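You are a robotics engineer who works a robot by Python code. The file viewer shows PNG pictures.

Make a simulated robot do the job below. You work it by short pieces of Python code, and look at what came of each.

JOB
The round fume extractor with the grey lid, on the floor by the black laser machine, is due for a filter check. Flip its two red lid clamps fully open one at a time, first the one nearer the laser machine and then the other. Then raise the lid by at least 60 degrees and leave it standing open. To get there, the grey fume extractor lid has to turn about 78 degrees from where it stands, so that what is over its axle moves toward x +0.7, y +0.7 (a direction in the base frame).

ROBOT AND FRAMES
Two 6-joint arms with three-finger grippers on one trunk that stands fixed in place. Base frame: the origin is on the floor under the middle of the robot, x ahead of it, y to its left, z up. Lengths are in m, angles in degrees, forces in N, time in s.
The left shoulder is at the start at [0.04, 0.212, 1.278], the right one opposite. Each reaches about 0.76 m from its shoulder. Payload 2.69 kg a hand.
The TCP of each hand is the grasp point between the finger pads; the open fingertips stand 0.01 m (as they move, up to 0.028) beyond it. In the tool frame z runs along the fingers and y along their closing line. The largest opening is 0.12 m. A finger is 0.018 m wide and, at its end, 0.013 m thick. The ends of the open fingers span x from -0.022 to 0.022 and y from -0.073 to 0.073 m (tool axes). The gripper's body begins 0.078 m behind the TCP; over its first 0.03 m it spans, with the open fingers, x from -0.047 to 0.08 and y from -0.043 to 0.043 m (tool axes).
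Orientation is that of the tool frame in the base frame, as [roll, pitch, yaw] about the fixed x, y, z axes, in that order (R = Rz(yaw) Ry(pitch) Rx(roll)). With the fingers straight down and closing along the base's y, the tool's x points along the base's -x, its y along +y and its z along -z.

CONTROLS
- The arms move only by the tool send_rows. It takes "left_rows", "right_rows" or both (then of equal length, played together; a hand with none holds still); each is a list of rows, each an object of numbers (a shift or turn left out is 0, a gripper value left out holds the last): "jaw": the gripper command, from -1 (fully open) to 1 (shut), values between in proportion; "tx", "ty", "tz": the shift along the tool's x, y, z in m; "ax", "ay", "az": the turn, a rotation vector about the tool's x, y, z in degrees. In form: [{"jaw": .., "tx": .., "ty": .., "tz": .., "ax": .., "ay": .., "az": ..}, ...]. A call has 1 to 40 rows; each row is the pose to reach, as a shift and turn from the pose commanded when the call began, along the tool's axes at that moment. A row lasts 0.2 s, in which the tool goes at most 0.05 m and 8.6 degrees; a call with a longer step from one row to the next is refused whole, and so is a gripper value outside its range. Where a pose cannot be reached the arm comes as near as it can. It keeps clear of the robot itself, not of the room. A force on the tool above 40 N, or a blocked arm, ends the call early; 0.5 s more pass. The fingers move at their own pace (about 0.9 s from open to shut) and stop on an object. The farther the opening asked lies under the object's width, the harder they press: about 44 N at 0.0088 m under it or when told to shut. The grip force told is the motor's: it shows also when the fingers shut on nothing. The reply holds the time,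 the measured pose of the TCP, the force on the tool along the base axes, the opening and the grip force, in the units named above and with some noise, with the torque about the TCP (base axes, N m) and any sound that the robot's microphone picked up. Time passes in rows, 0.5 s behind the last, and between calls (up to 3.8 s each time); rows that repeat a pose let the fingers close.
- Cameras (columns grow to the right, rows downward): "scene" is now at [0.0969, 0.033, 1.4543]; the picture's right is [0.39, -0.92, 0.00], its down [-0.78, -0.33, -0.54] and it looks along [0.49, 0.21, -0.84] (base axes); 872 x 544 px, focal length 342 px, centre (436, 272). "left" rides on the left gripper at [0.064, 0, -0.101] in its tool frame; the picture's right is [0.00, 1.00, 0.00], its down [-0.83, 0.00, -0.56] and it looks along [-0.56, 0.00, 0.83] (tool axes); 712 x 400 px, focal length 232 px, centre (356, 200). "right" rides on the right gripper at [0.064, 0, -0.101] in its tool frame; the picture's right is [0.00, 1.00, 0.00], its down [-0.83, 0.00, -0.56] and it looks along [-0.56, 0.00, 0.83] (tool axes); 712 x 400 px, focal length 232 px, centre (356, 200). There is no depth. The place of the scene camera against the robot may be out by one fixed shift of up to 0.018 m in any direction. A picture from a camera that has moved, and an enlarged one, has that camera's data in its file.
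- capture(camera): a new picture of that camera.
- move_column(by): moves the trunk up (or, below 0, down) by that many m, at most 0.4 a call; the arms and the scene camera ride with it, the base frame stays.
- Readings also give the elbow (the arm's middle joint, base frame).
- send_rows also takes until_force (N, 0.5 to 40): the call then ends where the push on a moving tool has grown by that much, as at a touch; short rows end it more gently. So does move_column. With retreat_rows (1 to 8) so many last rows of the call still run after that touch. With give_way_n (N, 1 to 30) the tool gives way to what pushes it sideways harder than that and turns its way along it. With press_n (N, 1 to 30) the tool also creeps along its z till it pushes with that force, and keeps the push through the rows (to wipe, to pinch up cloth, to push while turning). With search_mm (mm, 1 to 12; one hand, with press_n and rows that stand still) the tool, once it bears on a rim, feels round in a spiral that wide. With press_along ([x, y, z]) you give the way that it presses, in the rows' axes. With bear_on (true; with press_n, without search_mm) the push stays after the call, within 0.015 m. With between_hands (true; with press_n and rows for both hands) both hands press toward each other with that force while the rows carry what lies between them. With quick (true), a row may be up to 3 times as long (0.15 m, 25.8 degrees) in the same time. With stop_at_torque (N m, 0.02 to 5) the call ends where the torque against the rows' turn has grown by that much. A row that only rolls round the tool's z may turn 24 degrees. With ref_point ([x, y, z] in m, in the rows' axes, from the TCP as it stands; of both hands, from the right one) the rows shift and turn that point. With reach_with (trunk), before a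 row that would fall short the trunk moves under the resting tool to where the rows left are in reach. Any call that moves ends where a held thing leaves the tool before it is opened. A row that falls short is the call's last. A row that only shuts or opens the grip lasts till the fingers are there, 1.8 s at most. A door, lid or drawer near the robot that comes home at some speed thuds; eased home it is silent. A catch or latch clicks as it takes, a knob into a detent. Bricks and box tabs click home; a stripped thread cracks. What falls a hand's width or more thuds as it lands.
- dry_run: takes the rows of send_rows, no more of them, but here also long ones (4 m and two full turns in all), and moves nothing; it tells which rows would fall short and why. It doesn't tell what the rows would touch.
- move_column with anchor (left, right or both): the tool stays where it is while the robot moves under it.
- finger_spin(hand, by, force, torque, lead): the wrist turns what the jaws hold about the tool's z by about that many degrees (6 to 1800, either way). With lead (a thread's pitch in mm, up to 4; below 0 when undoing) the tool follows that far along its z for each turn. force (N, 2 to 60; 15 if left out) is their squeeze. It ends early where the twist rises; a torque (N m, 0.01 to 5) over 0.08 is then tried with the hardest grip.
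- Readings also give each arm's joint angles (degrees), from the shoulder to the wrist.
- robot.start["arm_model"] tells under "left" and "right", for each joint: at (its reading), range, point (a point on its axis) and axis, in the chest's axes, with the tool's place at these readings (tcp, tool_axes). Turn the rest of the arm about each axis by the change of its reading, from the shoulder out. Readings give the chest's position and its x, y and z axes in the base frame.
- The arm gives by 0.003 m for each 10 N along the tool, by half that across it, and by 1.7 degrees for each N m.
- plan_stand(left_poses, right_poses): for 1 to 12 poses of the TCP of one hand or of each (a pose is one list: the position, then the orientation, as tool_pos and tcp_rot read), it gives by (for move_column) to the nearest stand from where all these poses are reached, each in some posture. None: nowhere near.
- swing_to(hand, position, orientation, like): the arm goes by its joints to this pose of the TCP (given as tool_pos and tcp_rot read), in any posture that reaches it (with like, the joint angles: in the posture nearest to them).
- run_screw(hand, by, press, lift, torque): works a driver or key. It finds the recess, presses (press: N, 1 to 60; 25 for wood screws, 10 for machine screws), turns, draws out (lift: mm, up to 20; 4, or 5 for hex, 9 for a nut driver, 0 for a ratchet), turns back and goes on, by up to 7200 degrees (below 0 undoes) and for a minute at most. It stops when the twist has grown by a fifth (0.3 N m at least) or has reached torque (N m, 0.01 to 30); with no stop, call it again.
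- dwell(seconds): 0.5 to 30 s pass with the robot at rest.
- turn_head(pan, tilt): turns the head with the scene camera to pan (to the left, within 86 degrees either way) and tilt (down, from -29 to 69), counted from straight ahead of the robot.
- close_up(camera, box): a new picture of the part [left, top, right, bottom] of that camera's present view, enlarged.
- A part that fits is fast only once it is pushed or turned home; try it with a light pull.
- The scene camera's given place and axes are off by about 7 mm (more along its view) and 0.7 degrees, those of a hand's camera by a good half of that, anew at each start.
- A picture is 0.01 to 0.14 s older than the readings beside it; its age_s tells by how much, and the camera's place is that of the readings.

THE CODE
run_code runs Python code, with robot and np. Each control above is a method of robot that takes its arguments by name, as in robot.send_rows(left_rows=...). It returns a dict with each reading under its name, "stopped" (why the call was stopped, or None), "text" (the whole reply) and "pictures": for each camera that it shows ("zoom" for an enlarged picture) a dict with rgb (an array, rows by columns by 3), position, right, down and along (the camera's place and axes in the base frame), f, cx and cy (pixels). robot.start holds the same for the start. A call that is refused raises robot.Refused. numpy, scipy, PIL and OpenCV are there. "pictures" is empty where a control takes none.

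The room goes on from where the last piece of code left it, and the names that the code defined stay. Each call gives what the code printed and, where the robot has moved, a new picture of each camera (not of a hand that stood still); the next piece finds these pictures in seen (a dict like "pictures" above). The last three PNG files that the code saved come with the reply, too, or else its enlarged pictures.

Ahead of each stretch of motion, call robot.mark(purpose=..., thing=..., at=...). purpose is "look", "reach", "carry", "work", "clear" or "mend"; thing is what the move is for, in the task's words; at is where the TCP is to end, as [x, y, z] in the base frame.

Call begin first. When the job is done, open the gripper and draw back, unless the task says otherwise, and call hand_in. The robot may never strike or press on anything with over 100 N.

Request:
begin()

```text
The code runs in /workdir/runs/start0.
time_s: 0.0
left_tool_pos: [0.3615, 0.4334, 0.8903]
left_tcp_rot: [179.9, 0.0, -179.9]
left_contact_force: [0.2, 0.5, -0.2]
left_torque: [0.01, -0.01, -0.04]
left_gripper_width: 0.1201
left_grasp_force: 0.0
left_joint angles: [15.3, 42.0, 0.0, 87.4, 41.5, -103.4, -1.8]
left_elbow: [0.1237, 0.4096, 1.0764]
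right_tool_pos: [0.4297, -0.3547, 0.9115]
right_tcp_rot: [180.0, 0.0, -180.0]
right_contact_force: [0.4, 0.6, 0.0]
right_torque: [-0.02, 0.0, 0.04]
right_gripper_width: 0.1199
right_grasp_force: 0.0
right_joint angles: [30.5, 23.7, 0.0, 82.1, 22.1, -113.2, -3.5]
right_elbow: [0.2002, -0.3295, 1.0633]
trunk travel left (down, up): [-0.405, 0.092]
chest position: [0.0016, -0.0005, 1.2784]
chest axes: [[1.0, 0.0, -0.0002], [0.0, 1.0, -0.0001], [0.0002, 0.0001, 1.0]]
head pan, tilt: [23.2, 57.5]
at 0 s; pictures: scene, right, left
```

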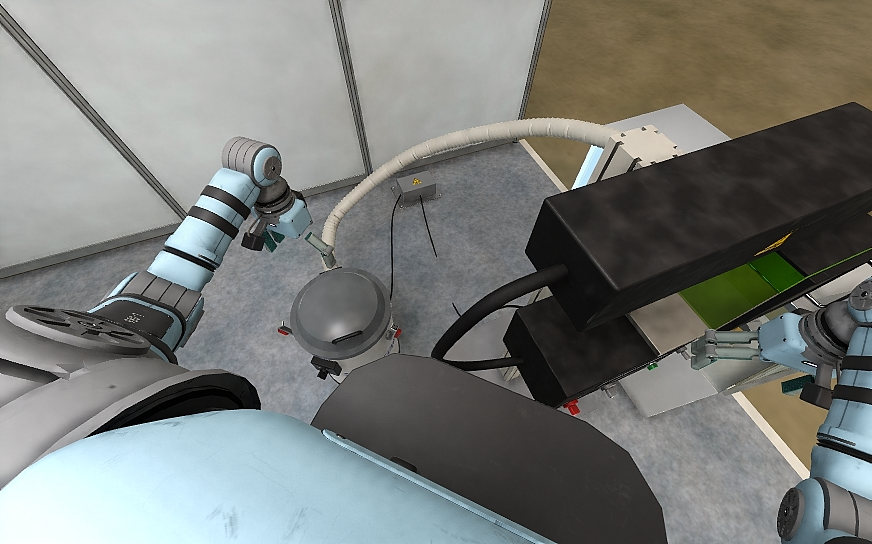

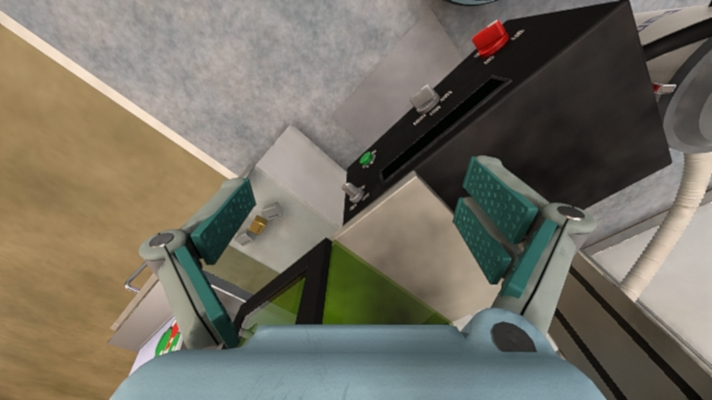

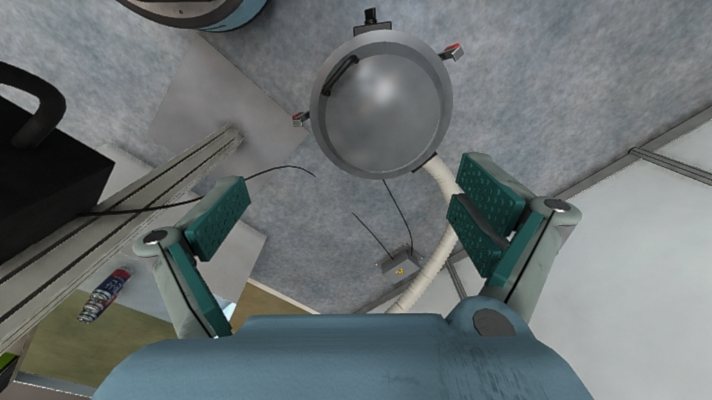

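```python
from PIL import Image
print(robot.start.keys())
for k,p in robot.start['pictures'].items():
    print(k,{a:(np.round(b,4) if a!='rgb' else b.shape) for a,b in p.items()})
print(robot.start['arm_model'])
z1=robot.close_up(camera='scene',box=[260,240,420,400])
z2=robot.close_up(camera='left',box=[280,0,480,200])
for i,z in enumerate([z1,z2]):
    p=z['pictures']['zoom']; print({a:(np.round(b,4) if a!='rgb' else b.shape) for a,b in p.items()})
```

```text
dict_keys(['stopped', 'text', 'time_s', 'left_tool_pos', 'left_tcp_rot', 'left_contact_force', 'left_torque', 'left_gripper_width', 'left_grasp_force', 'left_joint angles', 'left_elbow', 'right_tool_pos', 'right_tcp_rot', 'right_contact_force', 'right_torque', 'right_gripper_width', 'right_grasp_force', 'right_joint angles', 'right_elbow', 'trunk travel left (down, up)', 'chest position', 'chest axes', 'head pan, tilt', 'pictures', 'arm_model'])
scene {'position': array([0.0969, 0.033 , 1.4543]), 'right': array([ 0.3947, -0.9188,  0.    ]), 'down': array([-0.775 , -0.3329, -0.5371]), 'along': array([ 0.4935,  0.212 , -0.8435]), 'f': np.float64(342.3), 'cx': np.float64(436.0), 'cy': np.float64(272.0), 'age_s': np.float64(0.114), 'rgb': (544, 872, 3)}
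right {'position': array([ 0.3649, -0.3545,  1.0115]), 'right': array([-4.6e-03,  1.0e+00, -6.0e-04]), 'down': array([0.8323, 0.0041, 0.5543]), 'along': array([ 0.5543,  0.0021, -0.8323]), 'f': np.float64(231.6), 'cx': np.float64(356.0), 'cy': np.float64(200.0), 'age_s': np.float64(0.105), 'rgb': (400, 712, 3)}
left {'position': array([0.2979, 0.4338, 0.991 ]), 'right': array([3.5e-03, 1.0e+00, 3.0e-04]), 'down': array([ 0.8313, -0.003 ,  0.5557]), 'along': array([ 0.5557, -0.0017, -0.8313]), 'f': np.float64(231.6), 'cx': np.float64(356.0), 'cy': np.float64(200.0), 'age_s': np.float64(0.093), 'rgb': (400, 712, 3)}
{'left': {'at': [15.32, 41.96, 0.0, 87.41, 41.51, -103.36, -1.75], 'range': [[-66.0, 170.0], [-23.0, 147.0], [0.0, 0.0], [2.0, 144.0], [-164.0, 164.0], [-115.0, 115.0], [-172.0, 172.0]], 'point': [[0.0398, 0.1473, 0.0001], [0.0398, 0.212, 0.0001], [0.0571, 0.2708, -0.0629], [0.1241, 0.408, -0.2028], [0.2027, 0.4288, -0.2053], [0.3606, 0.4337, -0.1676], [0.3607, 0.4337, -0.2226]], 'axis': [[0.0, -1.0, -0.0001], [0.9644, 0.0, 0.2643], [0.0, 0.0, 0.0], [0.1767, -0.7436, -0.6449], [-0.9723, -0.0302, -0.2316], [0.0311, -0.9995, -0.0002], [-0.0006, -0.0002, 1.0]], 'slides': [False, False, False, False, False, False, False], 'tcp': [0.3608, 0.4337, -0.388], 'tool_axes': [[-1.0, -0.0005, -0.0006], [-0.0005, 1.0, 0.0002], [0.0006, 0.0002, -1.0]]}, 'right': {'at': [30.47, 23.65, 0.0, 82.05, 22.06, -113.15, -3.49], 'range': [[-66.0, 170.0], [-23.0, 147.0], [0.0, 0.0], [2.0, 144.0], [-164.0, 164.0], [-115.0, 115.0], [-172.0, 172.0]], 'point': [[0.0398, -0.1475, 0.0001], [0.0398, -0.2122, 0.0001], [0.0806, -0.2474, -0.0693], [0.1999, -0.3297, -0.2173], [0.2795, -0.345, -0.2108], [0.4285, -0.354, -0.1469], [0.4285, -0.354, -0.2019]], 'axis': [[0.0, -1.0, -0.0001], [-0.8618,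 0.0, -0.5072], [0.0, 0.0, 0.0], [-0.2035, -0.916, 0.3457], [0.9178, -0.0555, 0.3932], [-0.0605, -0.9982, 0.0004], [0.0, -0.0004, -1.0]], 'slides': [False, False, False, False, False, False, False], 'tcp': [0.4285, -0.3541, -0.3673], 'tool_axes': [[-1.0, -0.0003, 0.0], [-0.0003, 1.0, -0.0004], [0.0, -0.0004, -1.0]]}}
{'position': array([0.0969, 0.033 , 1.4543]), 'right': array([ 0.3947, -0.9188,  0.    ]), 'down': array([-0.775 , -0.3329, -0.5371]), 'along': array([ 0.4935,  0.212 , -0.8435]), 'f': np.float64(1163.9), 'cx': np.float64(762.4), 'cy': np.float64(108.8), 'age_s': np.float64(0.114), 'rgb': (544, 872, 3)}
{'position': array([0.2979, 0.4338, 0.991 ]), 'right': array([3.5e-03, 1.0e+00, 3.0e-04]), 'down': array([ 0.8313, -0.003 ,  0.5557]), 'along': array([ 0.5557, -0.0017, -0.8313]), 'f': np.float64(463.3), 'cx': np.float64(308.0), 'cy': np.float64(400.0), 'age_s': np.float64(0.093), 'rgb': (400, 712, 3)}
at 0 s; pictures: 002_zoom.png, 003_zoom.png
```

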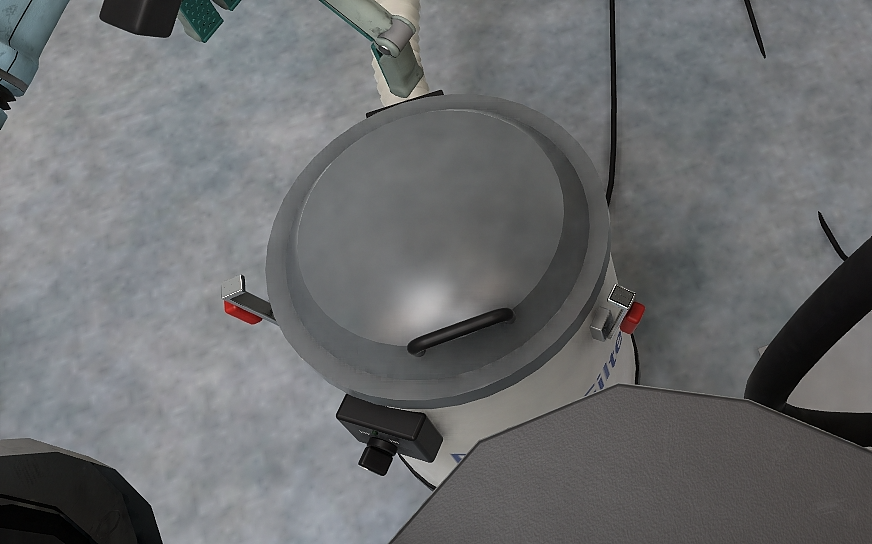

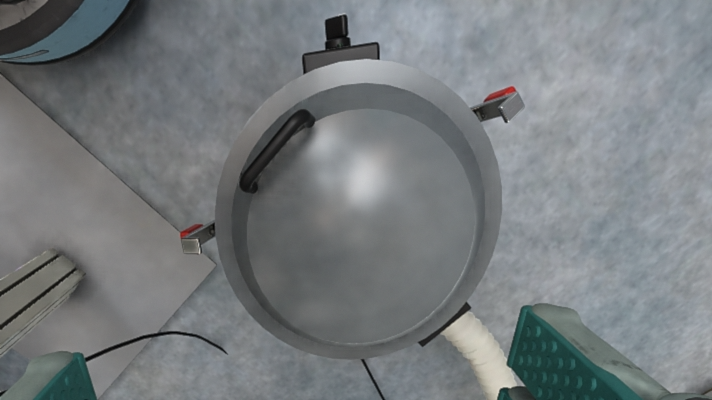

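```python
def zoom(cam,cx,cy,w,name=None,h=None):
    if h is None: h=w*(544/872 if cam=='scene' else 400/712)
    z=robot.close_up(camera=cam,box=[int(cx-w/2),int(cy-h/2),int(cx+w/2),int(cy+h/2)])
    p=z['pictures']['zoom']
    if name: Image.fromarray(p['rgb']).save(name)
    return p
zs=z1['pictures']['zoom']; zl=z2['pictures']['zoom']
sA=zoom('scene',396,332,64); sB=zoom('scene',286,330,64)
lA=zoom('left',301,119,64); lB=zoom('left',452,52,64)
def stack(ps,name):
    W=max(p['rgb'].shape[1] for p in ps)
    ims=[np.pad(p['rgb'],((0,0),(0,W-p['rgb'].shape[1]),(0,0))) for p in ps]
    Image.fromarray(np.vstack(ims)).save(name)
stack([sA,lA],'A.png'); stack([sB,lB],'B.png')
for p in (sA,lA,sB,lB): print(p['f'],p['cx'],p['cy'],p['rgb'].shape)
```

```text
4664.2 981.0 -538.7 (544, 872, 3)
2577.0 967.9 1106.7 (400, 712, 3)
4664.2 2479.8 -511.4 (544, 872, 3)
2577.0 -712.0 1852.1 (400, 712, 3)
at 0 s; pictures: A.png, B.png
```

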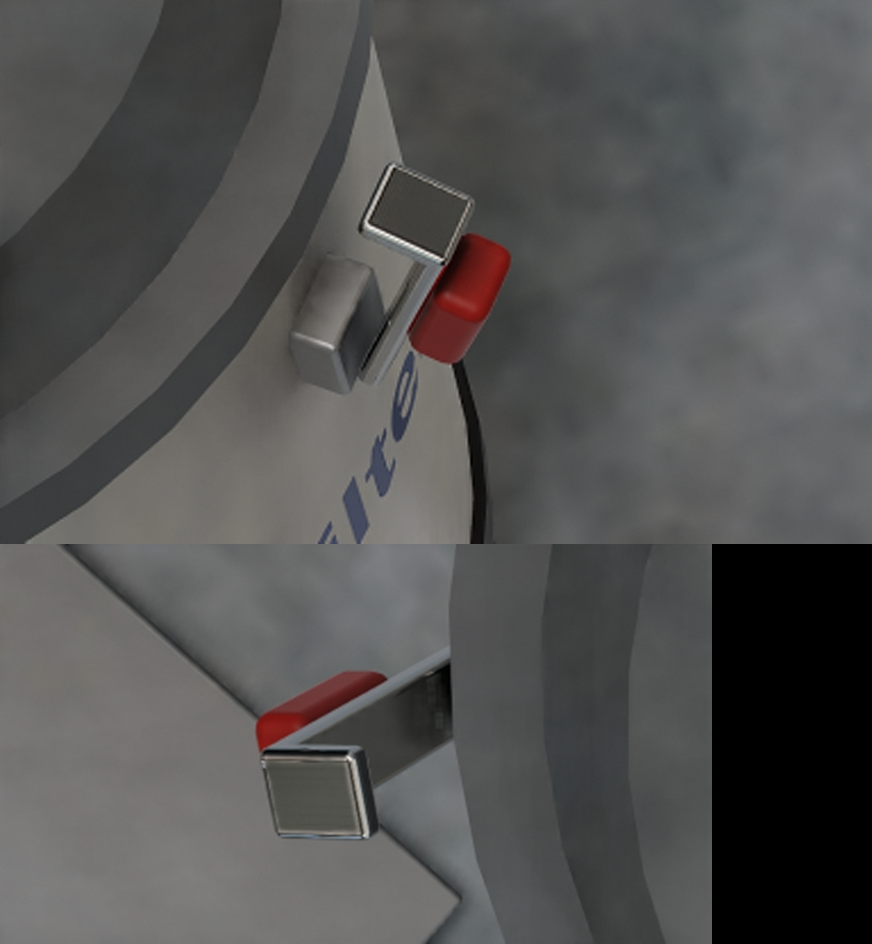

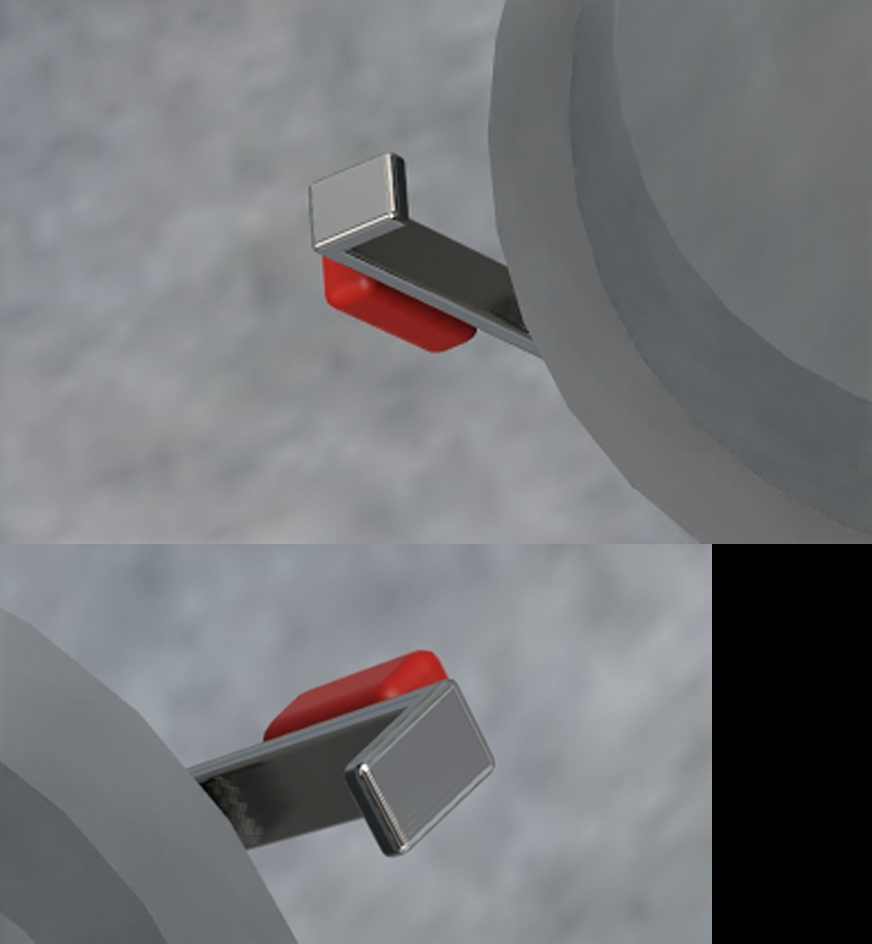

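```python
def ray(p,u,v):
    d=np.array(p['along'])+np.array(p['right'])*(u-p['cx'])/p['f']+np.array(p['down'])*(v-p['cy'])/p['f']
    return np.array(p['position']),d/np.linalg.norm(d)
def tri(*obs):
    A=np.zeros((3,3));b=np.zeros(3);rs=[ray(*o) for o in obs]
    for o,d in rs:
        M=np.eye(3)-np.outer(d,d);A+=M;b+=M@o
    x=np.linalg.solve(A,b)
    return x,[np.linalg.norm(np.cross(x-o,d)) for o,d in rs]
def proj(p,X):
    d=np.array(X)-np.array(p['position']); z=d@np.array(p['along'])
    return np.array([p['cx']+p['f']*(d@np.array(p['right']))/z,p['cy']+p['f']*(d@np.array(p['down']))/z]).T
def onz(p,u,v,z):
    o,d=ray(p,u,v); return o+d*(z-o[2])/d[2]
np.set_printoptions(precision=4,suppress=True)
# clamp A hook corners.  scene: (391,163) far-inner,(475,199) far-outer,(443,265) near-outer,(361,228) near-inner
for n,a,b in [('A far-in',(391,164),(368,838-544)),('A far-out',(474,200),(275,835-544)),('A near-out',(443,262),(262,752-544)),('A near-in',(362,226),(358,748-544))]:
    print(n,*tri((sA,*a),(lA,*b)))
for n,a,b in [('B near-out',(315,250),(453,680-544)),('B far-out',(309,186),(494,764-544)),('B far-in',(392,153),(400,853-544)),('B near-in',(397,217),(358,765-544))]:
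    print(n,*tri((sB,*a),(lB,*b)))
for n,a,b in [('hinge L',(367,115),(470,306)),('hinge R',(443,91),(421,346)),('handle L foot',(419,353),(311,122)),('handle R foot',(509,319),(251,189)),('handle Ltop',(413,346),(304,115)),('handle Rtop',(506,313),(245,182)),('knob',(375,462),(336,22))]:
    print(n,*tri((zs,*a),(zl,*b)))
```

```text
A far-in [0.4378 0.3202 0.4992] [np.float64(0.0030423349466778037), np.float64(0.0030423349466777217)]
A far-out [0.4391 0.3011 0.4933] [np.float64(0.002773416220357001), np.float64(0.002773416220357013)]
A near-out [0.4237 0.3009 0.4926] [np.float64(0.002936456125793267), np.float64(0.002936456125793434)]
A near-in [0.4223 0.32   0.4967] [np.float64(0.0025165354275516576), np.float64(0.0025165354275516164)]
B near-out [0.2923 0.6255 0.4988] [np.float64(0.00930371445335493), np.float64(0.009303714453355032)]
B far-out [0.3033 0.6328 0.5041] [np.float64(0.009442985248013807), np.float64(0.009442985248013654)]
B far-in [0.3152 0.6168 0.5124] [np.float64(0.008879328560361614), np.float64(0.008879328560361612)]
B near-in [0.3036 0.6086 0.5088] [np.float64(0.008666532362271587), np.float64(0.00866653236227169)]
hinge L [0.4866 0.6042 0.5292] [np.float64(0.0012052404413490307), np.float64(0.001205240441348927)]
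hinge R [0.5466 0.5649 0.5072] [np.float64(0.0004464672076138886), np.float64(0.00044646720761394067)]
handle L foot [0.3152 0.4391 0.509 ] [np.float64(0.006749796108668079), np.float64(0.006749796108668181)]
handle R foot [0.3688 0.3817 0.5196] [np.float64(0.005957229729475117), np.float64(0.0059572297294751015)]
handle Ltop [0.3097 0.4327 0.5426] [np.float64(0.0055460344779525725), np.float64(0.005546034477952557)]
handle Rtop [0.3626 0.3786 0.5425] [np.float64(0.0026526164136469453), np.float64(0.0026526164136468646)]
knob [0.2357 0.4655 0.4004] [np.float64(0.006966511042761571), np.float64(0.006966511042761645)]
at 0 s; pictures: none, as the robot has not moved
```

```python
S0=robot.start['pictures']['scene'];L0=robot.start['pictures']['left'];R0=robot.start['pictures']['right']
for n,a,b in [('red knob',(572,408),(490,38)),('grey knob',(609,392),(426,98)),('green',(652,366),(367,158)),('key',(686,352),(352,190))]:
    print(n,*tri((S0,*a),(R0,*b)))
m1=zoom('scene',590,320,360,'m1.png')
m2=zoom('right',530,110,364,'m2.png')
m3=zoom('left',150,150,300,'m3.png',h=300)
```

```text
red knob [ 0.3564 -0.1839  0.6517] [np.float64(0.0005550202592164536), np.float64(0.0005550202592164681)]
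grey knob [ 0.426  -0.2539  0.6515] [np.float64(0.0012831228623103252), np.float64(0.0012831228623102332)]
green [ 0.5197 -0.3356  0.6588] [np.float64(0.0022020899641608063), np.float64(0.0022020899641608687)]
key [ 0.5319 -0.3592  0.7442] [np.float64(0.0043920568398974486), np.float64(0.004392056839897515)]
at 0 s; pictures: m1.png, m2.png, m3.png
```

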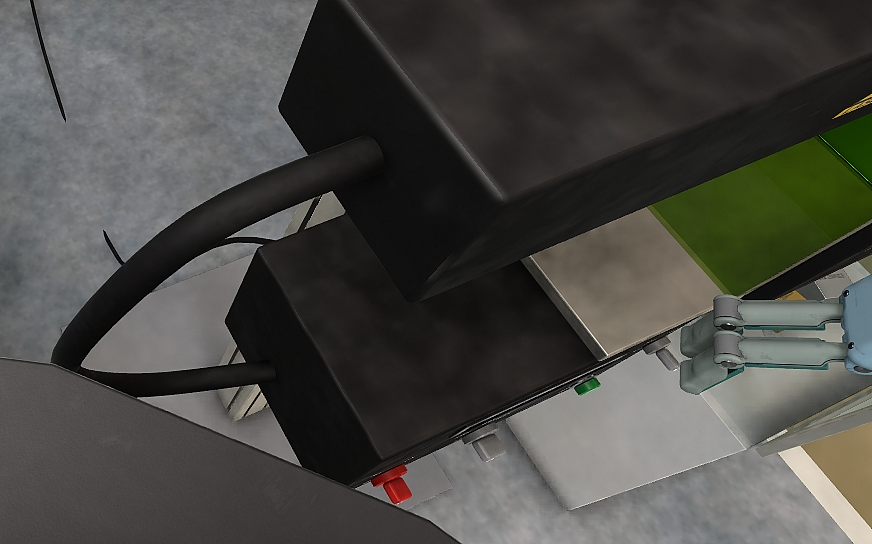

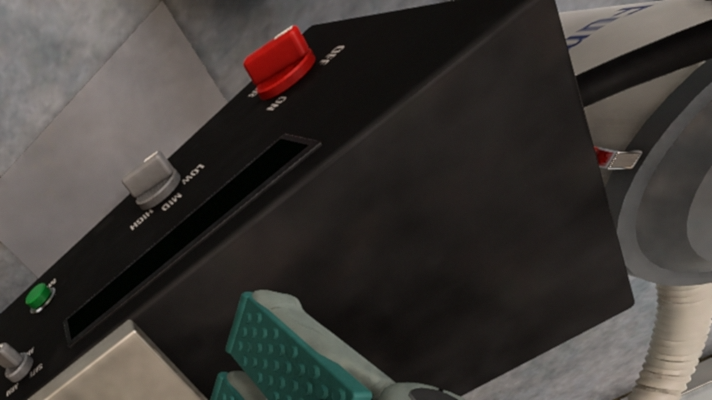

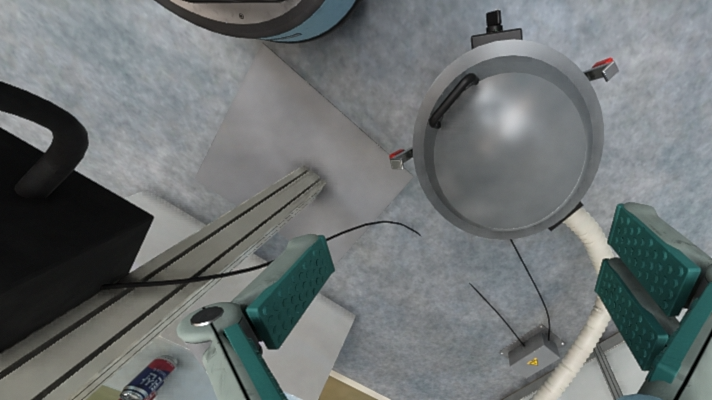

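```python
print('front top',*tri((m1,381,459),(m2,548,-4)))
print('rear top',*tri((m1,259,247),(m2,633,303)))
print('plate corner',*tri((m1,603,358),(m2,133,322)))
print('rear bottom',*tri((m1,225,322),(m3,153,217)))
print('hose in',*tri((m1,270,372),(m3,33,190)))
rA=zoom('right',668,92,84,'rA.png')
rW=zoom('right',660,90,100,'rW.png',h=170)
```

```text
front top [ 0.3359 -0.1385  0.7715] [np.float64(0.0010551884985827164), np.float64(0.00105518849858266)]
rear top [0.4748 0.0019 0.7714] [np.float64(0.0023818283818858752), np.float64(0.002381828381886077)]
plate corner [ 0.4821 -0.2887  0.7834] [np.float64(0.0021481990773246865), np.float64(0.0021481990773247563)]
rear bottom [0.4687 0.0034 0.61  ] [np.float64(0.002008630168449707), np.float64(0.0020086301684496223)]
hose in [ 0.4132 -0.0504  0.6623] [np.float64(0.0013282711643767837), np.float64(0.0013282711643766573)]
at 0 s; pictures: rA.png, rW.png
```

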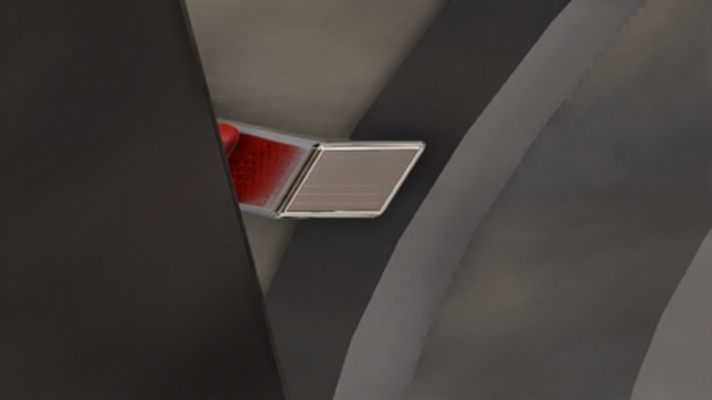

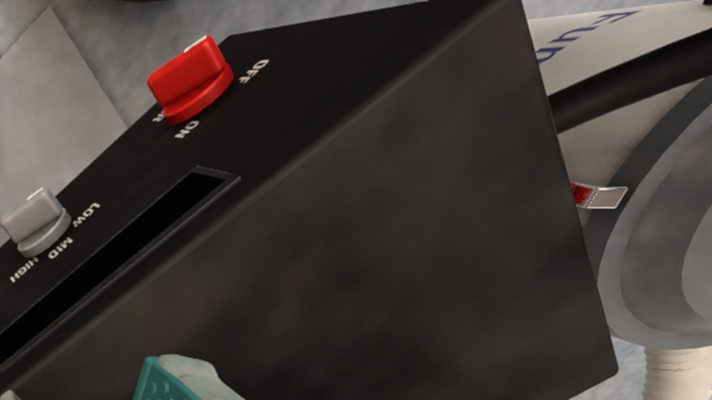

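```python
from scipy.spatial.transform import Rotation as Rot, Slerp
from scipy.optimize import least_squares
for n,a,b in [('A far-in',(381,215),(368,838-544)),('A far-out',(280,215),(275,835-544)),('A near-out',(320,144),(262,752-544)),('A near-in',(424,143),(358,748-544))]:
    print(n,*tri((rA,*a),(lA,*b)))
AM=robot.start['arm_model']
def fk(hand,q,cz=1.2784,full=False):
    m=AM[hand];R=np.eye(3);t=np.zeros(3);pts=[]
    for i in range(7):
        ax=np.array(m['axis'][i]);p=np.array(m['point'][i])
        pts.append(R@p+t)
        if np.linalg.norm(ax)<.5: continue
        Ri=Rot.from_rotvec(ax/np.linalg.norm(ax)*np.radians(q[i]-m['at'][i])).as_matrix()
        t=R@(p-Ri@p)+t; R=R@Ri
    off=np.array([0.0016,-0.0005,cz])
    P=R@np.array(m['tcp'])+t+off; Rt=R@np.array(m['tool_axes']).T
    if full: return P,Rt,np.array(pts)+off
    return P,Rt
idx=[0,1,3,4,5,6]
def ik(hand,P,R,q0,cz):
    rg=np.array(AM[hand]['range'])[idx]
    def f(x):
        q=np.zeros(7);q[idx]=x;p,r=fk(hand,q,cz)
        return np.r_[(p-P)*1000,np.degrees(Rot.from_matrix(r@R.T).as_rotvec())*3]
    x0=np.clip(np.array(q0,float)[idx],rg[:,0]+1e-3,rg[:,1]-1e-3)
    s=least_squares(f,x0,bounds=(rg[:,0],rg[:,1]),max_nfev=60)
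    q=np.zeros(7);q[idx]=s.x
    return q,np.linalg.norm(s.fun)
def rpy2R(r): return Rot.from_euler('xyz',r,degrees=True).as_matrix()
def R2rpy(R): return Rot.from_matrix(R).as_euler('xyz',degrees=True)
print(fk('left',robot.start['left_joint angles']))
print(robot.plan_stand(left_poses=[[0.43,0.30,0.48,180,0,-90]]))
print(robot.plan_stand(left_poses=[[0.30,0.62,0.48,180,0,-180]]))
```

```text
A far-in [0.4467 0.3144 0.4764] [np.float64(0.0008652097394009035), np.float64(0.0008652097394008537)]
A far-out [0.4474 0.2948 0.4716] [np.float64(0.0008056900616446232), np.float64(0.0008056900616445918)]
A near-out [0.4315 0.2943 0.4704] [np.float64(0.0008853467825115344), np.float64(0.0008853467825117046)]
A near-in [0.4301 0.3144 0.4748] [np.float64(0.0004154228460025303), np.float64(0.0004154228460023851)]
(array([0.362 , 0.4336, 0.8904]), array([[-1.    ,  0.    , -0.0006],
       [ 0.    ,  1.    ,  0.001 ],
       [ 0.0006,  0.001 , -1.    ]]))
{'stopped': None, 'text': 'by: -0.4', 'by': -0.4, 'pictures': {}}
{'stopped': None, 'text': 'by: None', 'by': None, 'pictures': {}}
at 0 s; pictures: scene
```

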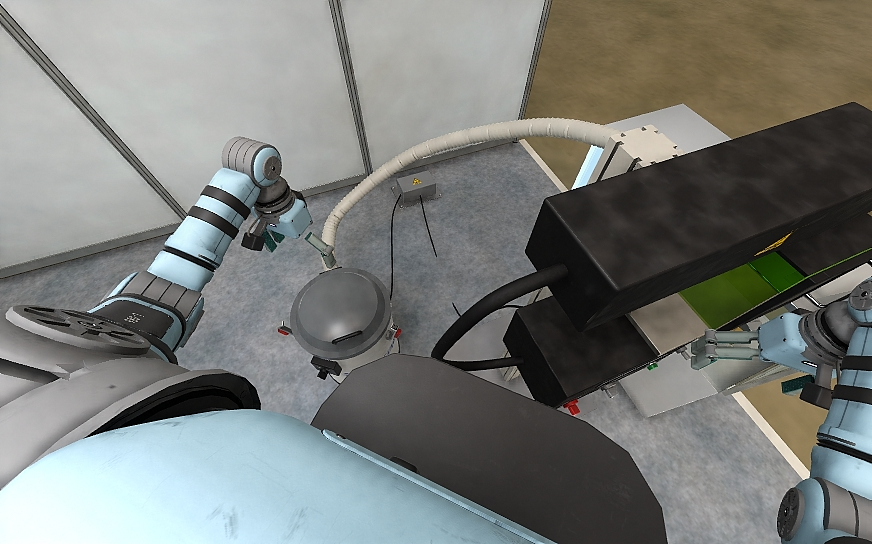

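```python
obs={ # name: list of (cam,pic,u,v)
'Afi':[('s',sA,391,164),('l',lA,368,294),('r',rA,381,215)],
'Afo':[('s',sA,474,200),('l',lA,275,291),('r',rA,280,215)],
'Ano':[('s',sA,443,262),('l',lA,262,208),('r',rA,320,144)],
'Ani':[('s',sA,362,226),('l',lA,358,204),('r',rA,424,143)],
'Bno':[('s',sB,315,250),('l',lB,453,136)],
'Bfo':[('s',sB,309,186),('l',lB,494,220)],
'Bfi':[('s',sB,392,153),('l',lB,400,309)],
'Bni':[('s',sB,397,217),('l',lB,358,221)],
'hL':[('s',zs,367,114),('l',zl,470,308)],
'hR':[('s',zs,443,91),('l',zl,422,346)],
'ft':[('s',m1,381,459),('r',m2,548,-4)],
'rt':[('s',m1,259,247),('r',m2,633,303)],
'pc':[('s',m1,603,358),('r',m2,133,322)],
'rb':[('s',m1,225,322),('l',m3,153,217)],
'green':[('s',m1,588,386),('r',m2,38,296)],
'sign':[('s',S0,416.5,181.5),('l',m3,533,362)],
'plate':[('s',m1,569,510),('r',R0,290,124.5)],
}
def corr(p,c,x):
    # camera-frame error (shift, rotvec) per camera
    k={'s':0,'l':6,'r':12}[c]
    B=np.array([p['right'],p['down'],p['along']]).T
    B2=B@Rot.from_rotvec(x[k+3:k+6]).as_matrix()
    q=dict(p);q['position']=np.array(p['position'])+B@x[k:k+3];q['right'],q['down'],q['along']=B2.T
    return q
def BA(obs,extra=None):
    names=list(obs);X0=np.array([tri(*[o[1:] for o in obs[n]])[0] for n in names])
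    sig=np.r_[[.010]*3,[np.radians(.5)]*3,[.003]*3,[np.radians(.3)]*3,[.003]*3,[np.radians(.3)]*3]
    def f(x):
        r=list(x[:18]/sig);X=x[18:].reshape(-1,3)
        for n,P in zip(names,X):
            for c,p,u,v in obs[n]:
                r+=list((proj(corr(p,c,x),P)-[u,v])/p['f']/0.002)
        return np.array(r)
    s=least_squares(f,np.r_[np.zeros(18),X0.ravel()],loss='soft_l1')
    return s.x[:18],dict(zip(names,s.x[18:].reshape(-1,3))),s
cx_,PT,s=BA(obs)
print(cx_.reshape(6,3)*np.array([1,57.3]*3)[:,None]); print(s.cost)
for n in PT: print(n,PT[n])
def C(p,c): return corr(p,c,cx_)
hs=np.array([(270,372),(200,379),(130,385),(85,380),(65,365),(85,325),(130,280),(190,235),(280,190),(370,160)],float)
hsd=np.vstack([np.linspace(hs[i],hs[i+1],20) for i in range(len(hs)-1)])
for cam,pic,uv in [('l',m3,(33,190)),('l',m3,(62,160)),('l',m3,(70,135)),('l',m3,(45,110)),('l',m3,(0,97)),('l',L0,(0,73)),('r',m2,(590,85)),('r',m2,(712,42))]:
    rs=[tri((C(m1,'s'),*h),(C(pic,cam),*uv)) for h in hsd]
    e=np.array([r[1][0] for r in rs])
    for i in range(1,len(e)-1):
        if e[i]<=e[i-1] and e[i]<e[i+1] and e[i]<.006: print(cam,uv,hsd[i].round(),rs[i][0],round(e[i],4))
for uv in [(313,420),(350,375),(395,354),(432,358),(545,402),(590,425),(625,450),(655,495),(665,520)]:
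    print(uv,onz(C(S0,'s'),*uv,1.25),onz(C(S0,'s'),*uv,1.1))
```

```text
[[ 0.0027  0.0042  0.024 ]
 [-0.0618  0.2967  0.0989]
 [ 0.0005 -0.0013  0.    ]
 [-0.0187  0.0914  0.1868]
 [-0.0004  0.0017 -0.0009]
 [ 0.0497  0.0579 -0.0142]]
3.537399048878796
Afi [0.446  0.3166 0.4765]
Afo [0.4469 0.297  0.4716]
Ano [0.4309 0.2967 0.4705]
Ani [0.4296 0.3165 0.4749]
Bno [0.299  0.6323 0.4695]
Bfo [0.3109 0.6415 0.4714]
Bfi [0.3236 0.6269 0.4757]
Bni [0.3109 0.6166 0.4763]
hL [0.5248 0.638  0.4443]
hR [0.5819 0.587  0.4361]
ft [ 0.337  -0.1357  0.7705]
rt [0.4728 0.0003 0.773 ]
pc [ 0.486  -0.2861  0.7738]
rb [0.4703 0.0008 0.605 ]
green [ 0.5245 -0.3361  0.648 ]
sign [1.3696 0.6807 0.1216]
plate [ 0.6624 -0.6512 -0.0465]
l (33, 190) [106. 304.] [0.3749 0.1057 0.766 ] 0.0006
l (62, 160) [200. 379.] [0.3804 0.0081 0.6619] 0.0001
l (62, 160) [ 87. 323.] [0.3594 0.1167 0.7457] 0.0002
l (70, 135) [152. 383.] [0.3547 0.0481 0.6736] 0.0004
l (70, 135) [130. 385.] [0.347  0.0653 0.6856] 0.0051
l (70, 135) [ 77. 342.] [0.3439 0.1203 0.7328] 0.0003
l (45, 110) [106. 382.] [0.3286 0.0848 0.7087] 0.0002
l (45, 110) [ 68. 359.] [0.3257 0.1206 0.7377] 0.0002
l (0, 97) [ 94. 381.] [0.3172 0.0926 0.7359] 0.0
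l (0, 97) [ 66. 363.] [0.3159 0.1186 0.7553] 0.0003
l (0, 73) [ 94. 381.] [0.3173 0.0926 0.736 ] 0.0001
l (0, 73) [ 66. 363.] [0.316  0.1186 0.7554] 0.0002
r (590, 85) [156. 383.] [0.3688 0.0456 0.6372] 0.0
r (590, 85) [ 78. 374.] [0.3695 0.1265 0.5613] 0.0001
r (590, 85) [ 65. 365.] [0.3735 0.1431 0.5481] 0.0044
r (712, 42) [134. 385.] [0.3465 0.0632 0.6752] 0.0001
r (712, 42) [ 87. 380.] [0.3444 0.1074 0.6395] 0.0
r (712, 42) [ 85. 380.] [0.3443 0.1097 0.6375] 0.0
(313, 420) [0.1097 0.1008 1.25  ] [0.1123 0.1557 1.1   ]
(350, 375) [0.136  0.0954 1.25  ] [0.1603 0.1458 1.1   ]
(395, 354) [0.1555 0.0787 1.25  ] [0.1959 0.1153 1.1   ]
(432, 358) [0.1614 0.0592 1.25  ] [0.2066 0.0798 1.1   ]
(545, 402) [ 0.1629 -0.0026  1.25  ] [ 0.2094 -0.033   1.1   ]
(590, 425) [ 0.1609 -0.0255  1.25  ] [ 0.2058 -0.0747  1.1   ]
(625, 450) [ 0.1563 -0.0426  1.25  ] [ 0.1974 -0.106   1.1   ]
(655, 495) [ 0.1431 -0.057   1.25  ] [ 0.1732 -0.1323  1.1   ]
(665, 520) [ 0.1352 -0.0617  1.25  ] [ 0.1588 -0.1408  1.1   ]
at 0 s; pictures: none, as the robot has not moved
```

```python
import cv2
rim_s=[(266,262),(281,198),(321,148),(500,100),(555,123),(595,168),(610,225),(598,283),(570,330),(520,372),(460,395),(410,400),(360,390),(310,362),(278,318)]
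rim_l=[(216,215),(226,163),(255,115),(303,75),(360,60),(420,69),(470,106),(497,160),(501,210),(492,260),(410,350),(355,359),(300,349),(255,320),(224,270)]
def f(x):
    r=[]
    for c,p,pts in [('s',zs,rim_s),('l',zl,rim_l)]:
        for uv in pts:
            P=onz(C(p,c),*uv,x[2]); r.append(np.hypot(*(P[:2]-x[:2]))-x[3])
    return np.array(r)
s=least_squares(f,[.42,.49,.46,.15]);print(s.x,np.round(s.fun*1000,1));cen=s.x
for n,a,b in [('handle L foot',(419,353),(311,122)),('handle R foot',(509,319),(251,189)),('handle Ltop',(413,346),(304,115)),('handle Rtop',(506,313),(245,182)),('knob',(375,462),(336,22)),('box1',(335,416),(378,43)),('box2',(415,440),(303,54))]:
    print(n,*tri((C(zs,'s'),*a),(C(zl,'l'),*b)))
sH=zoom('scene',347,338,60);lH=zoom('left',341,76,90);stack([sH,lH],'H.png')
sG=zoom('scene',331,272,60);lG=zoom('left',425,163,70);stack([sG,lG],'G.png')
for k in 'AB':
    for n in ['fi','fo','no','ni']:
        d=PT[k+n]-cen[:3];print(k+n,np.hypot(*d[:2]).round(4),np.degrees(np.arctan2(d[1],d[0])).round(1),d[2].round(4))
```

```text
[0.4301 0.4905 0.4652 0.1558] [-0.2  2.9  1.7 -3.5 -2.2 -1.3  0.5  0.9  2.1  2.   0.3 -0.5 -2.1 -2.1
 -2.1 -0.3 -0.1 -0.7  0.7  0.2  1.   0.7 -0.5 -1.8  0.5  4.7 -0.8 -1.1
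  0.6  0.5]
handle L foot [0.3214 0.4389 0.4837] [np.float64(0.000439855207978425), np.float64(0.00043985520797857486)]
handle R foot [0.3762 0.3797 0.4946] [np.float64(0.001465173902925837), np.float64(0.0014651739029259098)]
handle Ltop [0.3155 0.4321 0.519 ] [np.float64(0.000771415324140398), np.float64(0.000771415324140517)]
handle Rtop [0.3695 0.3764 0.5189] [np.float64(0.0019291913085834594), np.float64(0.0019291913085835004)]
knob [0.2401 0.4647 0.3818] [np.float64(0.001114217763380798), np.float64(0.0011142177633808312)]
box1 [0.258  0.506  0.4131] [np.float64(0.0005375061189913522), np.float64(0.0005375061189915061)]
box2 [0.2671 0.4312 0.4098] [np.float64(0.000506826388260666), np.float64(0.0005068263882606707)]
Afi 0.1746 -84.8 0.0112
Afo 0.1942 -85.1 0.0064
Ano 0.1938 -89.8 0.0052
Ani 0.174 -90.2 0.0097
Bfi 0.1731 128.0 0.0105
Bfo 0.1924 128.3 0.0062
Bno 0.1931 132.8 0.0043
Bni 0.1736 133.4 0.0111
at 0 s; pictures: H.png, G.png
```

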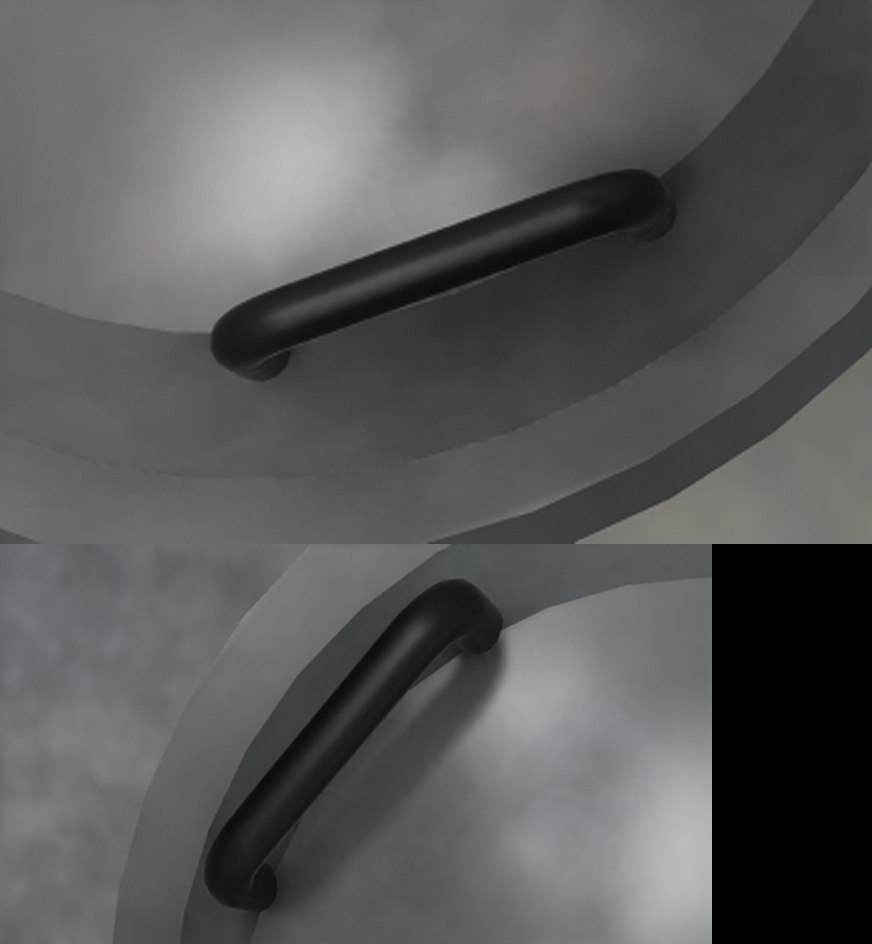

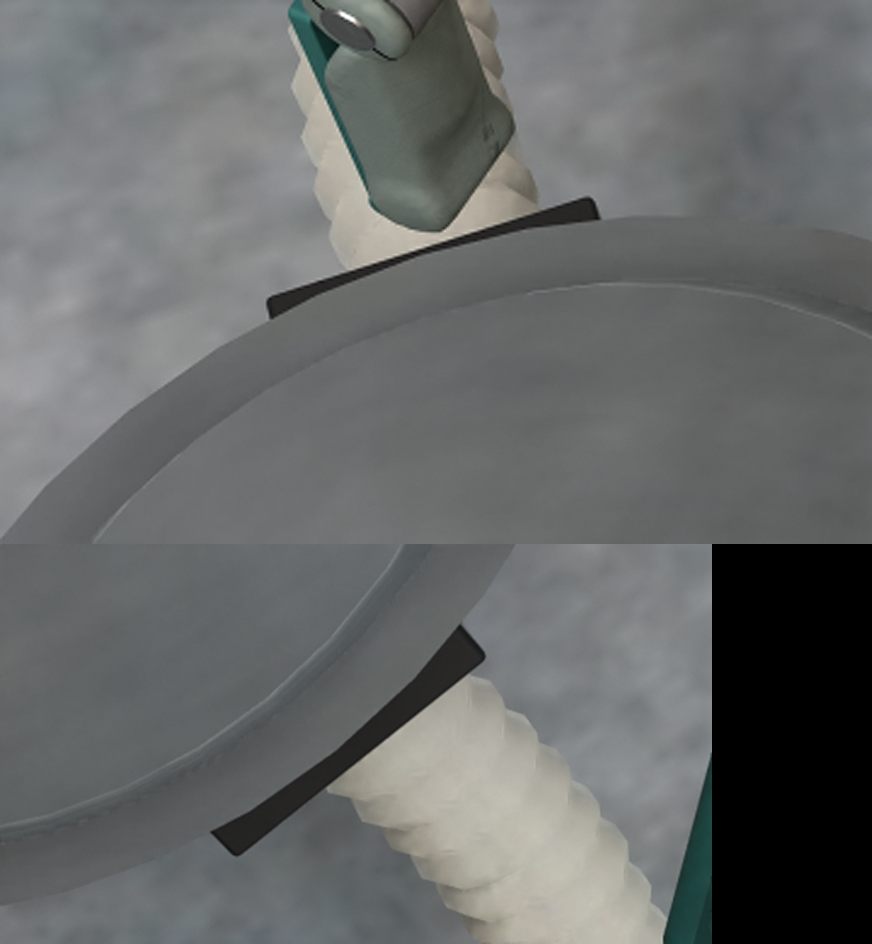

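```python
def frame(phi):
    a=np.radians(phi);return np.array([np.cos(a),np.sin(a),0]),np.array([-np.sin(a),np.cos(a),0])
def onplane(p,u,v,P0,n):
    o,d=ray(p,u,v);return o+d*((P0-o)@n)/(d@n)
c0=np.r_[cen[:2],0]
def prof(p,pts,phi,t):
    er,et=frame(phi)
    for n,uv in pts:
        P=onplane(p,*uv,c0+et*t,et);print(n,round((P-c0)@er,4),round(P[2],4))
prof(C(sA,'s'),[('top out',(443,264)),('hook in',(361,228)),('bot out',(373,386)),('bot in',(360,378))],-87.5,-0.008)
prof(C(sA,'s'),[('blk ti',(291,333)),('blk to',(336,346)),('blk bo',(350,393)),('blk bi',(298,377))],-87.5,-0.011)
prof(C(sA,'s'),[('red ti',(438,300)),('red to',(480,320)),('red bo',(457,363)),('red bi',(410,342))],-87.5,-0.010)
prof(C(sB,'s'),[('top out',(314,251)),('out low',(540,357))],130.6,0.008)
prof(C(lB,'l'),[('top out',(453,135)),('out low',(192,226))],130.6,0.008)
for n,a,b in [('hL',(267,298),(485,656-544)),('hR',(594,197),(237,856-544))]:
    P,e=tri((C(sG,'s'),*a),(C(lG,'l'),*b));print(n,P,e)
for n,a,b in [('footL',(264,360),(481,632-544)),('footR',(652,219),(256,889-544)),('topL',(248,332),(448,608-544)),('topR',(630,200),(233,866-544))]:
    P,e=tri((C(sH,'s'),*a),(C(lH,'l'),*b));print(n,P,e)
```

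```text
top out 0.1936 0.4714
hook in 0.1744 0.4754
bot out 0.1653 0.373
bot in 0.1622 0.3754
blk ti 0.1486 0.3989
blk to 0.1605 0.4012
blk bo 0.1604 0.3714
blk bi 0.1465 0.3691
red ti 0.1915 0.4536
red to 0.2014 0.4505
red bo 0.1924 0.4168
red bi 0.1809 0.4194
top out 0.1929 0.4705
out low 0.1707 0.3921
top out 0.1924 0.4719
out low 0.1695 0.3922
hL [0.525  0.6401 0.4432] [np.float64(2.0389007963565924e-05), np.float64(2.0389007963360346e-05)]
hR [0.5822 0.5875 0.4381] [np.float64(0.00017277572389832793), np.float64(0.00017277572389831817)]
footL [0.3216 0.4378 0.4863] [np.float64(0.00038971168716131136), np.float64(0.0003897116871613566)]
footR [0.377  0.3805 0.4899] [np.float64(0.0005136939347673821), np.float64(0.0005136939347675643)]
topL [0.3165 0.4298 0.5198] [np.float64(0.0008497155132692353), np.float64(0.0008497155132691861)]
topR [0.3696 0.3776 0.5151] [np.float64(0.0013675463090990299), np.float64(0.001367546309099043)]
at 0 s; pictures: none, as the robot has not moved
```

```python
def Rtool(phi_y,lean_t=0,lean_y=0):
    # tool y toward azimuth phi_y, fingers down; lean_t: fingers tip toward -tool x ; lean_y: fingers tip toward +tool y
    y=frame(phi_y)[0];z=np.array([0,0,-1.]);x=np.cross(y,z)
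    R=np.array([x,y,z]).T
    return R@Rot.from_euler('x',-lean_y,degrees=True).as_matrix()@Rot.from_euler('y',-lean_t,degrees=True).as_matrix()
qL=robot.start['left_joint angles'];qR=robot.start['right_joint angles']
def chk(n,P,R,cz=0.8784,hand='left',q0=None):
    q,e=ik(hand,np.array(P,float),R,q0 if q0 is not None else (qL if hand=='left' else qR),cz)
    pts=fk(hand,q,cz,True)[2]
    print(n,np.round(P,3),q.round(0),round(e,1),'elb',pts[3].round(2),'wr',pts[5].round(2));return q
for z in (.6,.56,.52,.49): chk('A',(0.438,0.295,z),Rtool(92.5))
chk('A',(0.438,0.295,.89),Rtool(92.5),1.2784)
chk('A',(0.44,0.22,.40),Rtool(92.5));chk('A',(0.44,0.23,.35),Rtool(92.5))
er,et=frame(130.6)
for lt,ly in [(20,0),(30,0),(35,0),(25,15),(30,15),(20,20)]:
  for r,z in [(0.174,0.465),(0.225,0.43),(0.245,0.378),(0.235,0.336)]:
    R=Rtool(130.6,lt,ly);tip=c0+er*r+[0,0,z]
    chk(f'B {lt} {ly}',tip-R@np.array([0,-0.025,0.025]),R)
for P in [(0.30,-0.42,0.9115),(0.28,-0.40,0.9115),(0.32,-0.44,0.9115)]:
    chk('R',P,Rtool(90),1.2784,'right')
```

```text
A [0.438 0.295 0.6  ] [  29.   28.    0.  101.   39. -115.   13.] 49.9 elb [0.19 0.35 0.66] wr [0.39 0.34 0.79]
A [0.438 0.295 0.56 ] [  30.   20.    0.   93.   26. -115.    6.] 32.7 elb [0.2  0.31 0.65] wr [0.42 0.32 0.76]
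A [0.438 0.295 0.52 ] [  31.   15.    0.   86.   16. -115.    2.] 10.1 elb [0.21 0.29 0.65] wr [0.43 0.3  0.73]
A [0.438 0.295 0.49 ] [  30.   14.    0.   82.   13. -112.    1.] 0.0 elb [0.21 0.28 0.65] wr [0.44 0.3  0.71]
A [0.438 0.295 0.89 ] [  30.   14.    0.   82.   13. -112.    1.] 0.0 elb [0.21 0.28 1.05] wr [0.44 0.3  1.11]
A [0.44 0.22 0.4 ] [ 27.   1.   0.  67.   1. -94.   2.] 0.0 elb [0.2  0.22 0.63] wr [0.44 0.22 0.62]
A [0.44 0.23 0.35] [ 29.   2.   0.  51.   2. -81.   1.] 0.0 elb [0.21 0.22 0.64] wr [0.44 0.23 0.57]
B 20 0 [0.294 0.636 0.488] [-21.  75.   0.  73.  72. -47.  29.] 0.0 elb [0.04 0.49 0.8 ] wr [0.24 0.59 0.7 ]
B 20 0 [0.261 0.675 0.453] [-15.  68.   0.  57.  76. -46.   8.] 0.0 elb [0.04 0.48 0.76] wr [0.2  0.63 0.66]
B 20 0 [0.248 0.69  0.401] [  6.  57.   0.  30.  73. -45. -16.] 0.0 elb [0.08 0.46 0.72] wr [0.19 0.64 0.61]
B 20 0 [0.254 0.682 0.359] [ 18.  50.   0.  12.  71. -38. -29.] 9.7 elb [0.13 0.44 0.71] wr [0.19 0.62 0.57]
B 30 0 [0.291 0.633 0.487] [-50.  90.   0.  83.  51. -20.  72.] 0.5 elb [0.06 0.5  0.86] wr [0.21 0.56 0.68]
B 30 0 [0.258 0.672 0.452] [-32.  72.   0.  68.  71. -25.  27.] 0.0 elb [0.02 0.49 0.79] wr [0.17 0.6  0.64]
B 30 0 [0.245 0.687 0.4  ] [-13.  58.   0.  47.  77. -29.  -4.] 0.0 elb [0.03 0.46 0.72] wr [0.16 0.62 0.59]
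B 30 0 [0.251 0.68  0.358] [  3.  50.   0.  26.  82. -28. -27.] 0.0 elb [0.08 0.43 0.69] wr [0.17 0.61 0.55]
B 35 0 [0.29  0.632 0.485] [-54.  90.   0.  86.  22. -19. 101.] 2.2 elb [0.06 0.5  0.86] wr [0.2  0.55 0.66]
B 35 0 [0.257 0.671 0.45 ] [-37.  72.   0.  71.  55. -18.  44.] 0.0 elb [0.01 0.49 0.79] wr [0.16 0.59 0.63]
B 35 0 [0.244 0.686 0.398] [-18.  57.   0.  51.  76. -20.   1.] 0.0 elb [0.02 0.46 0.72] wr [0.15 0.6  0.58]
B 35 0 [0.25  0.679 0.356] [ -3.  49.   0.  32.  87. -21. -26.] 0.0 elb [0.06 0.43 0.68] wr [0.15 0.6  0.54]
B 25 15 [0.297 0.63  0.493] [-16.  69.   0.  85.  41. -62.  44.] 0.0 elb [0.04 0.48 0.77] wr [0.26 0.53 0.69]
B 25 15 [0.264 0.668 0.458] [-19.  66.   0.  73.  43. -51.  36.] 0.0 elb [0.03 0.48 0.76] wr [0.23 0.57 0.65]
B 25 15 [0.251 0.684 0.406] [ -8.  56.   0.  56.  39. -44.  22.] 0.0 elb [0.05 0.45 0.71] wr [0.21 0.58 0.6 ]
B 25 15 [0.257 0.676 0.364] [  2.  48.   0.  41.  34. -39.  13.] 0.0 elb [0.08 0.43 0.68] wr [0.22 0.58 0.56]
B 30 15 [0.295 0.629 0.492] [-24.  71.   0.  89.  35. -56.  54.] 0.0 elb [0.03 0.49 0.78] wr [0.24 0.52 0.68]
B 30 15 [0.262 0.667 0.457] [-25.  68.   0.  77.  37. -44.  46.] 0.0 elb [0.02 0.48 0.77] wr [0.21 0.56 0.64]
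B 30 15 [0.249 0.682 0.405] [-14.  56.   0.  60.  35. -38.  30.] 0.0 elb [0.03 0.46 0.71] wr [0.2  0.57 0.59]
B 30 15 [0.256 0.675 0.363] [ -3.  48.   0.  46.  30. -33.  21.] 0.0 elb [0.06 0.43 0.68] wr [0.2  0.57 0.55]
B 20 20 [0.3   0.629 0.496] [ -4.  61.   0.  81.  34. -76.  34.] 0.0 elb [0.06 0.47 0.74] wr [0.29 0.53 0.69]
B 20 20 [0.267 0.668 0.461] [ -7.  61.   0.  69.  37. -64.  29.] 0.0 elb [0.05 0.47 0.74] wr [0.26 0.56 0.66]
B 20 20 [0.254 0.683 0.409] [  0.  53.   0.  53.  32. -54.  19.] 0.0 elb [0.07 0.45 0.7 ] wr [0.24 0.58 0.6 ]
B 20 20 [0.261 0.675 0.367] [ 11.  46.   0.  36.  25. -46.  12.] 0.0 elb [0.11 0.42 0.68] wr [0.25 0.57 0.56]
R [ 0.3   -0.42   0.912] [ -2.  57.   0. 107.  57. -97.  15.] 0.0 elb [ 0.06 -0.46  1.12] wr [ 0.3  -0.42  1.13]
R [ 0.28  -0.4    0.912] [ -8.  59.   0. 115.  58. -95.  21.] 0.0 elb [ 0.05 -0.46  1.12] wr [ 0.28 -0.4   1.13]
R [ 0.32  -0.44   0.912] [  4.  54.   0.  99.  55. -99.   8.] 0.0 elb [ 0.08 -0.45  1.11] wr [ 0.32 -0.44  1.13]
at 0 s; pictures: none, as the robot has not moved
```

```python
g1=zoom('scene',770,360,190,'g1.png')
g2=zoom('scene',285,230,150,'g2.png')
g3=zoom('right',200,200,400,'g3.png',h=400)
```

```text
at 0 s; pictures: g1.png, g2.png, g3.png
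```

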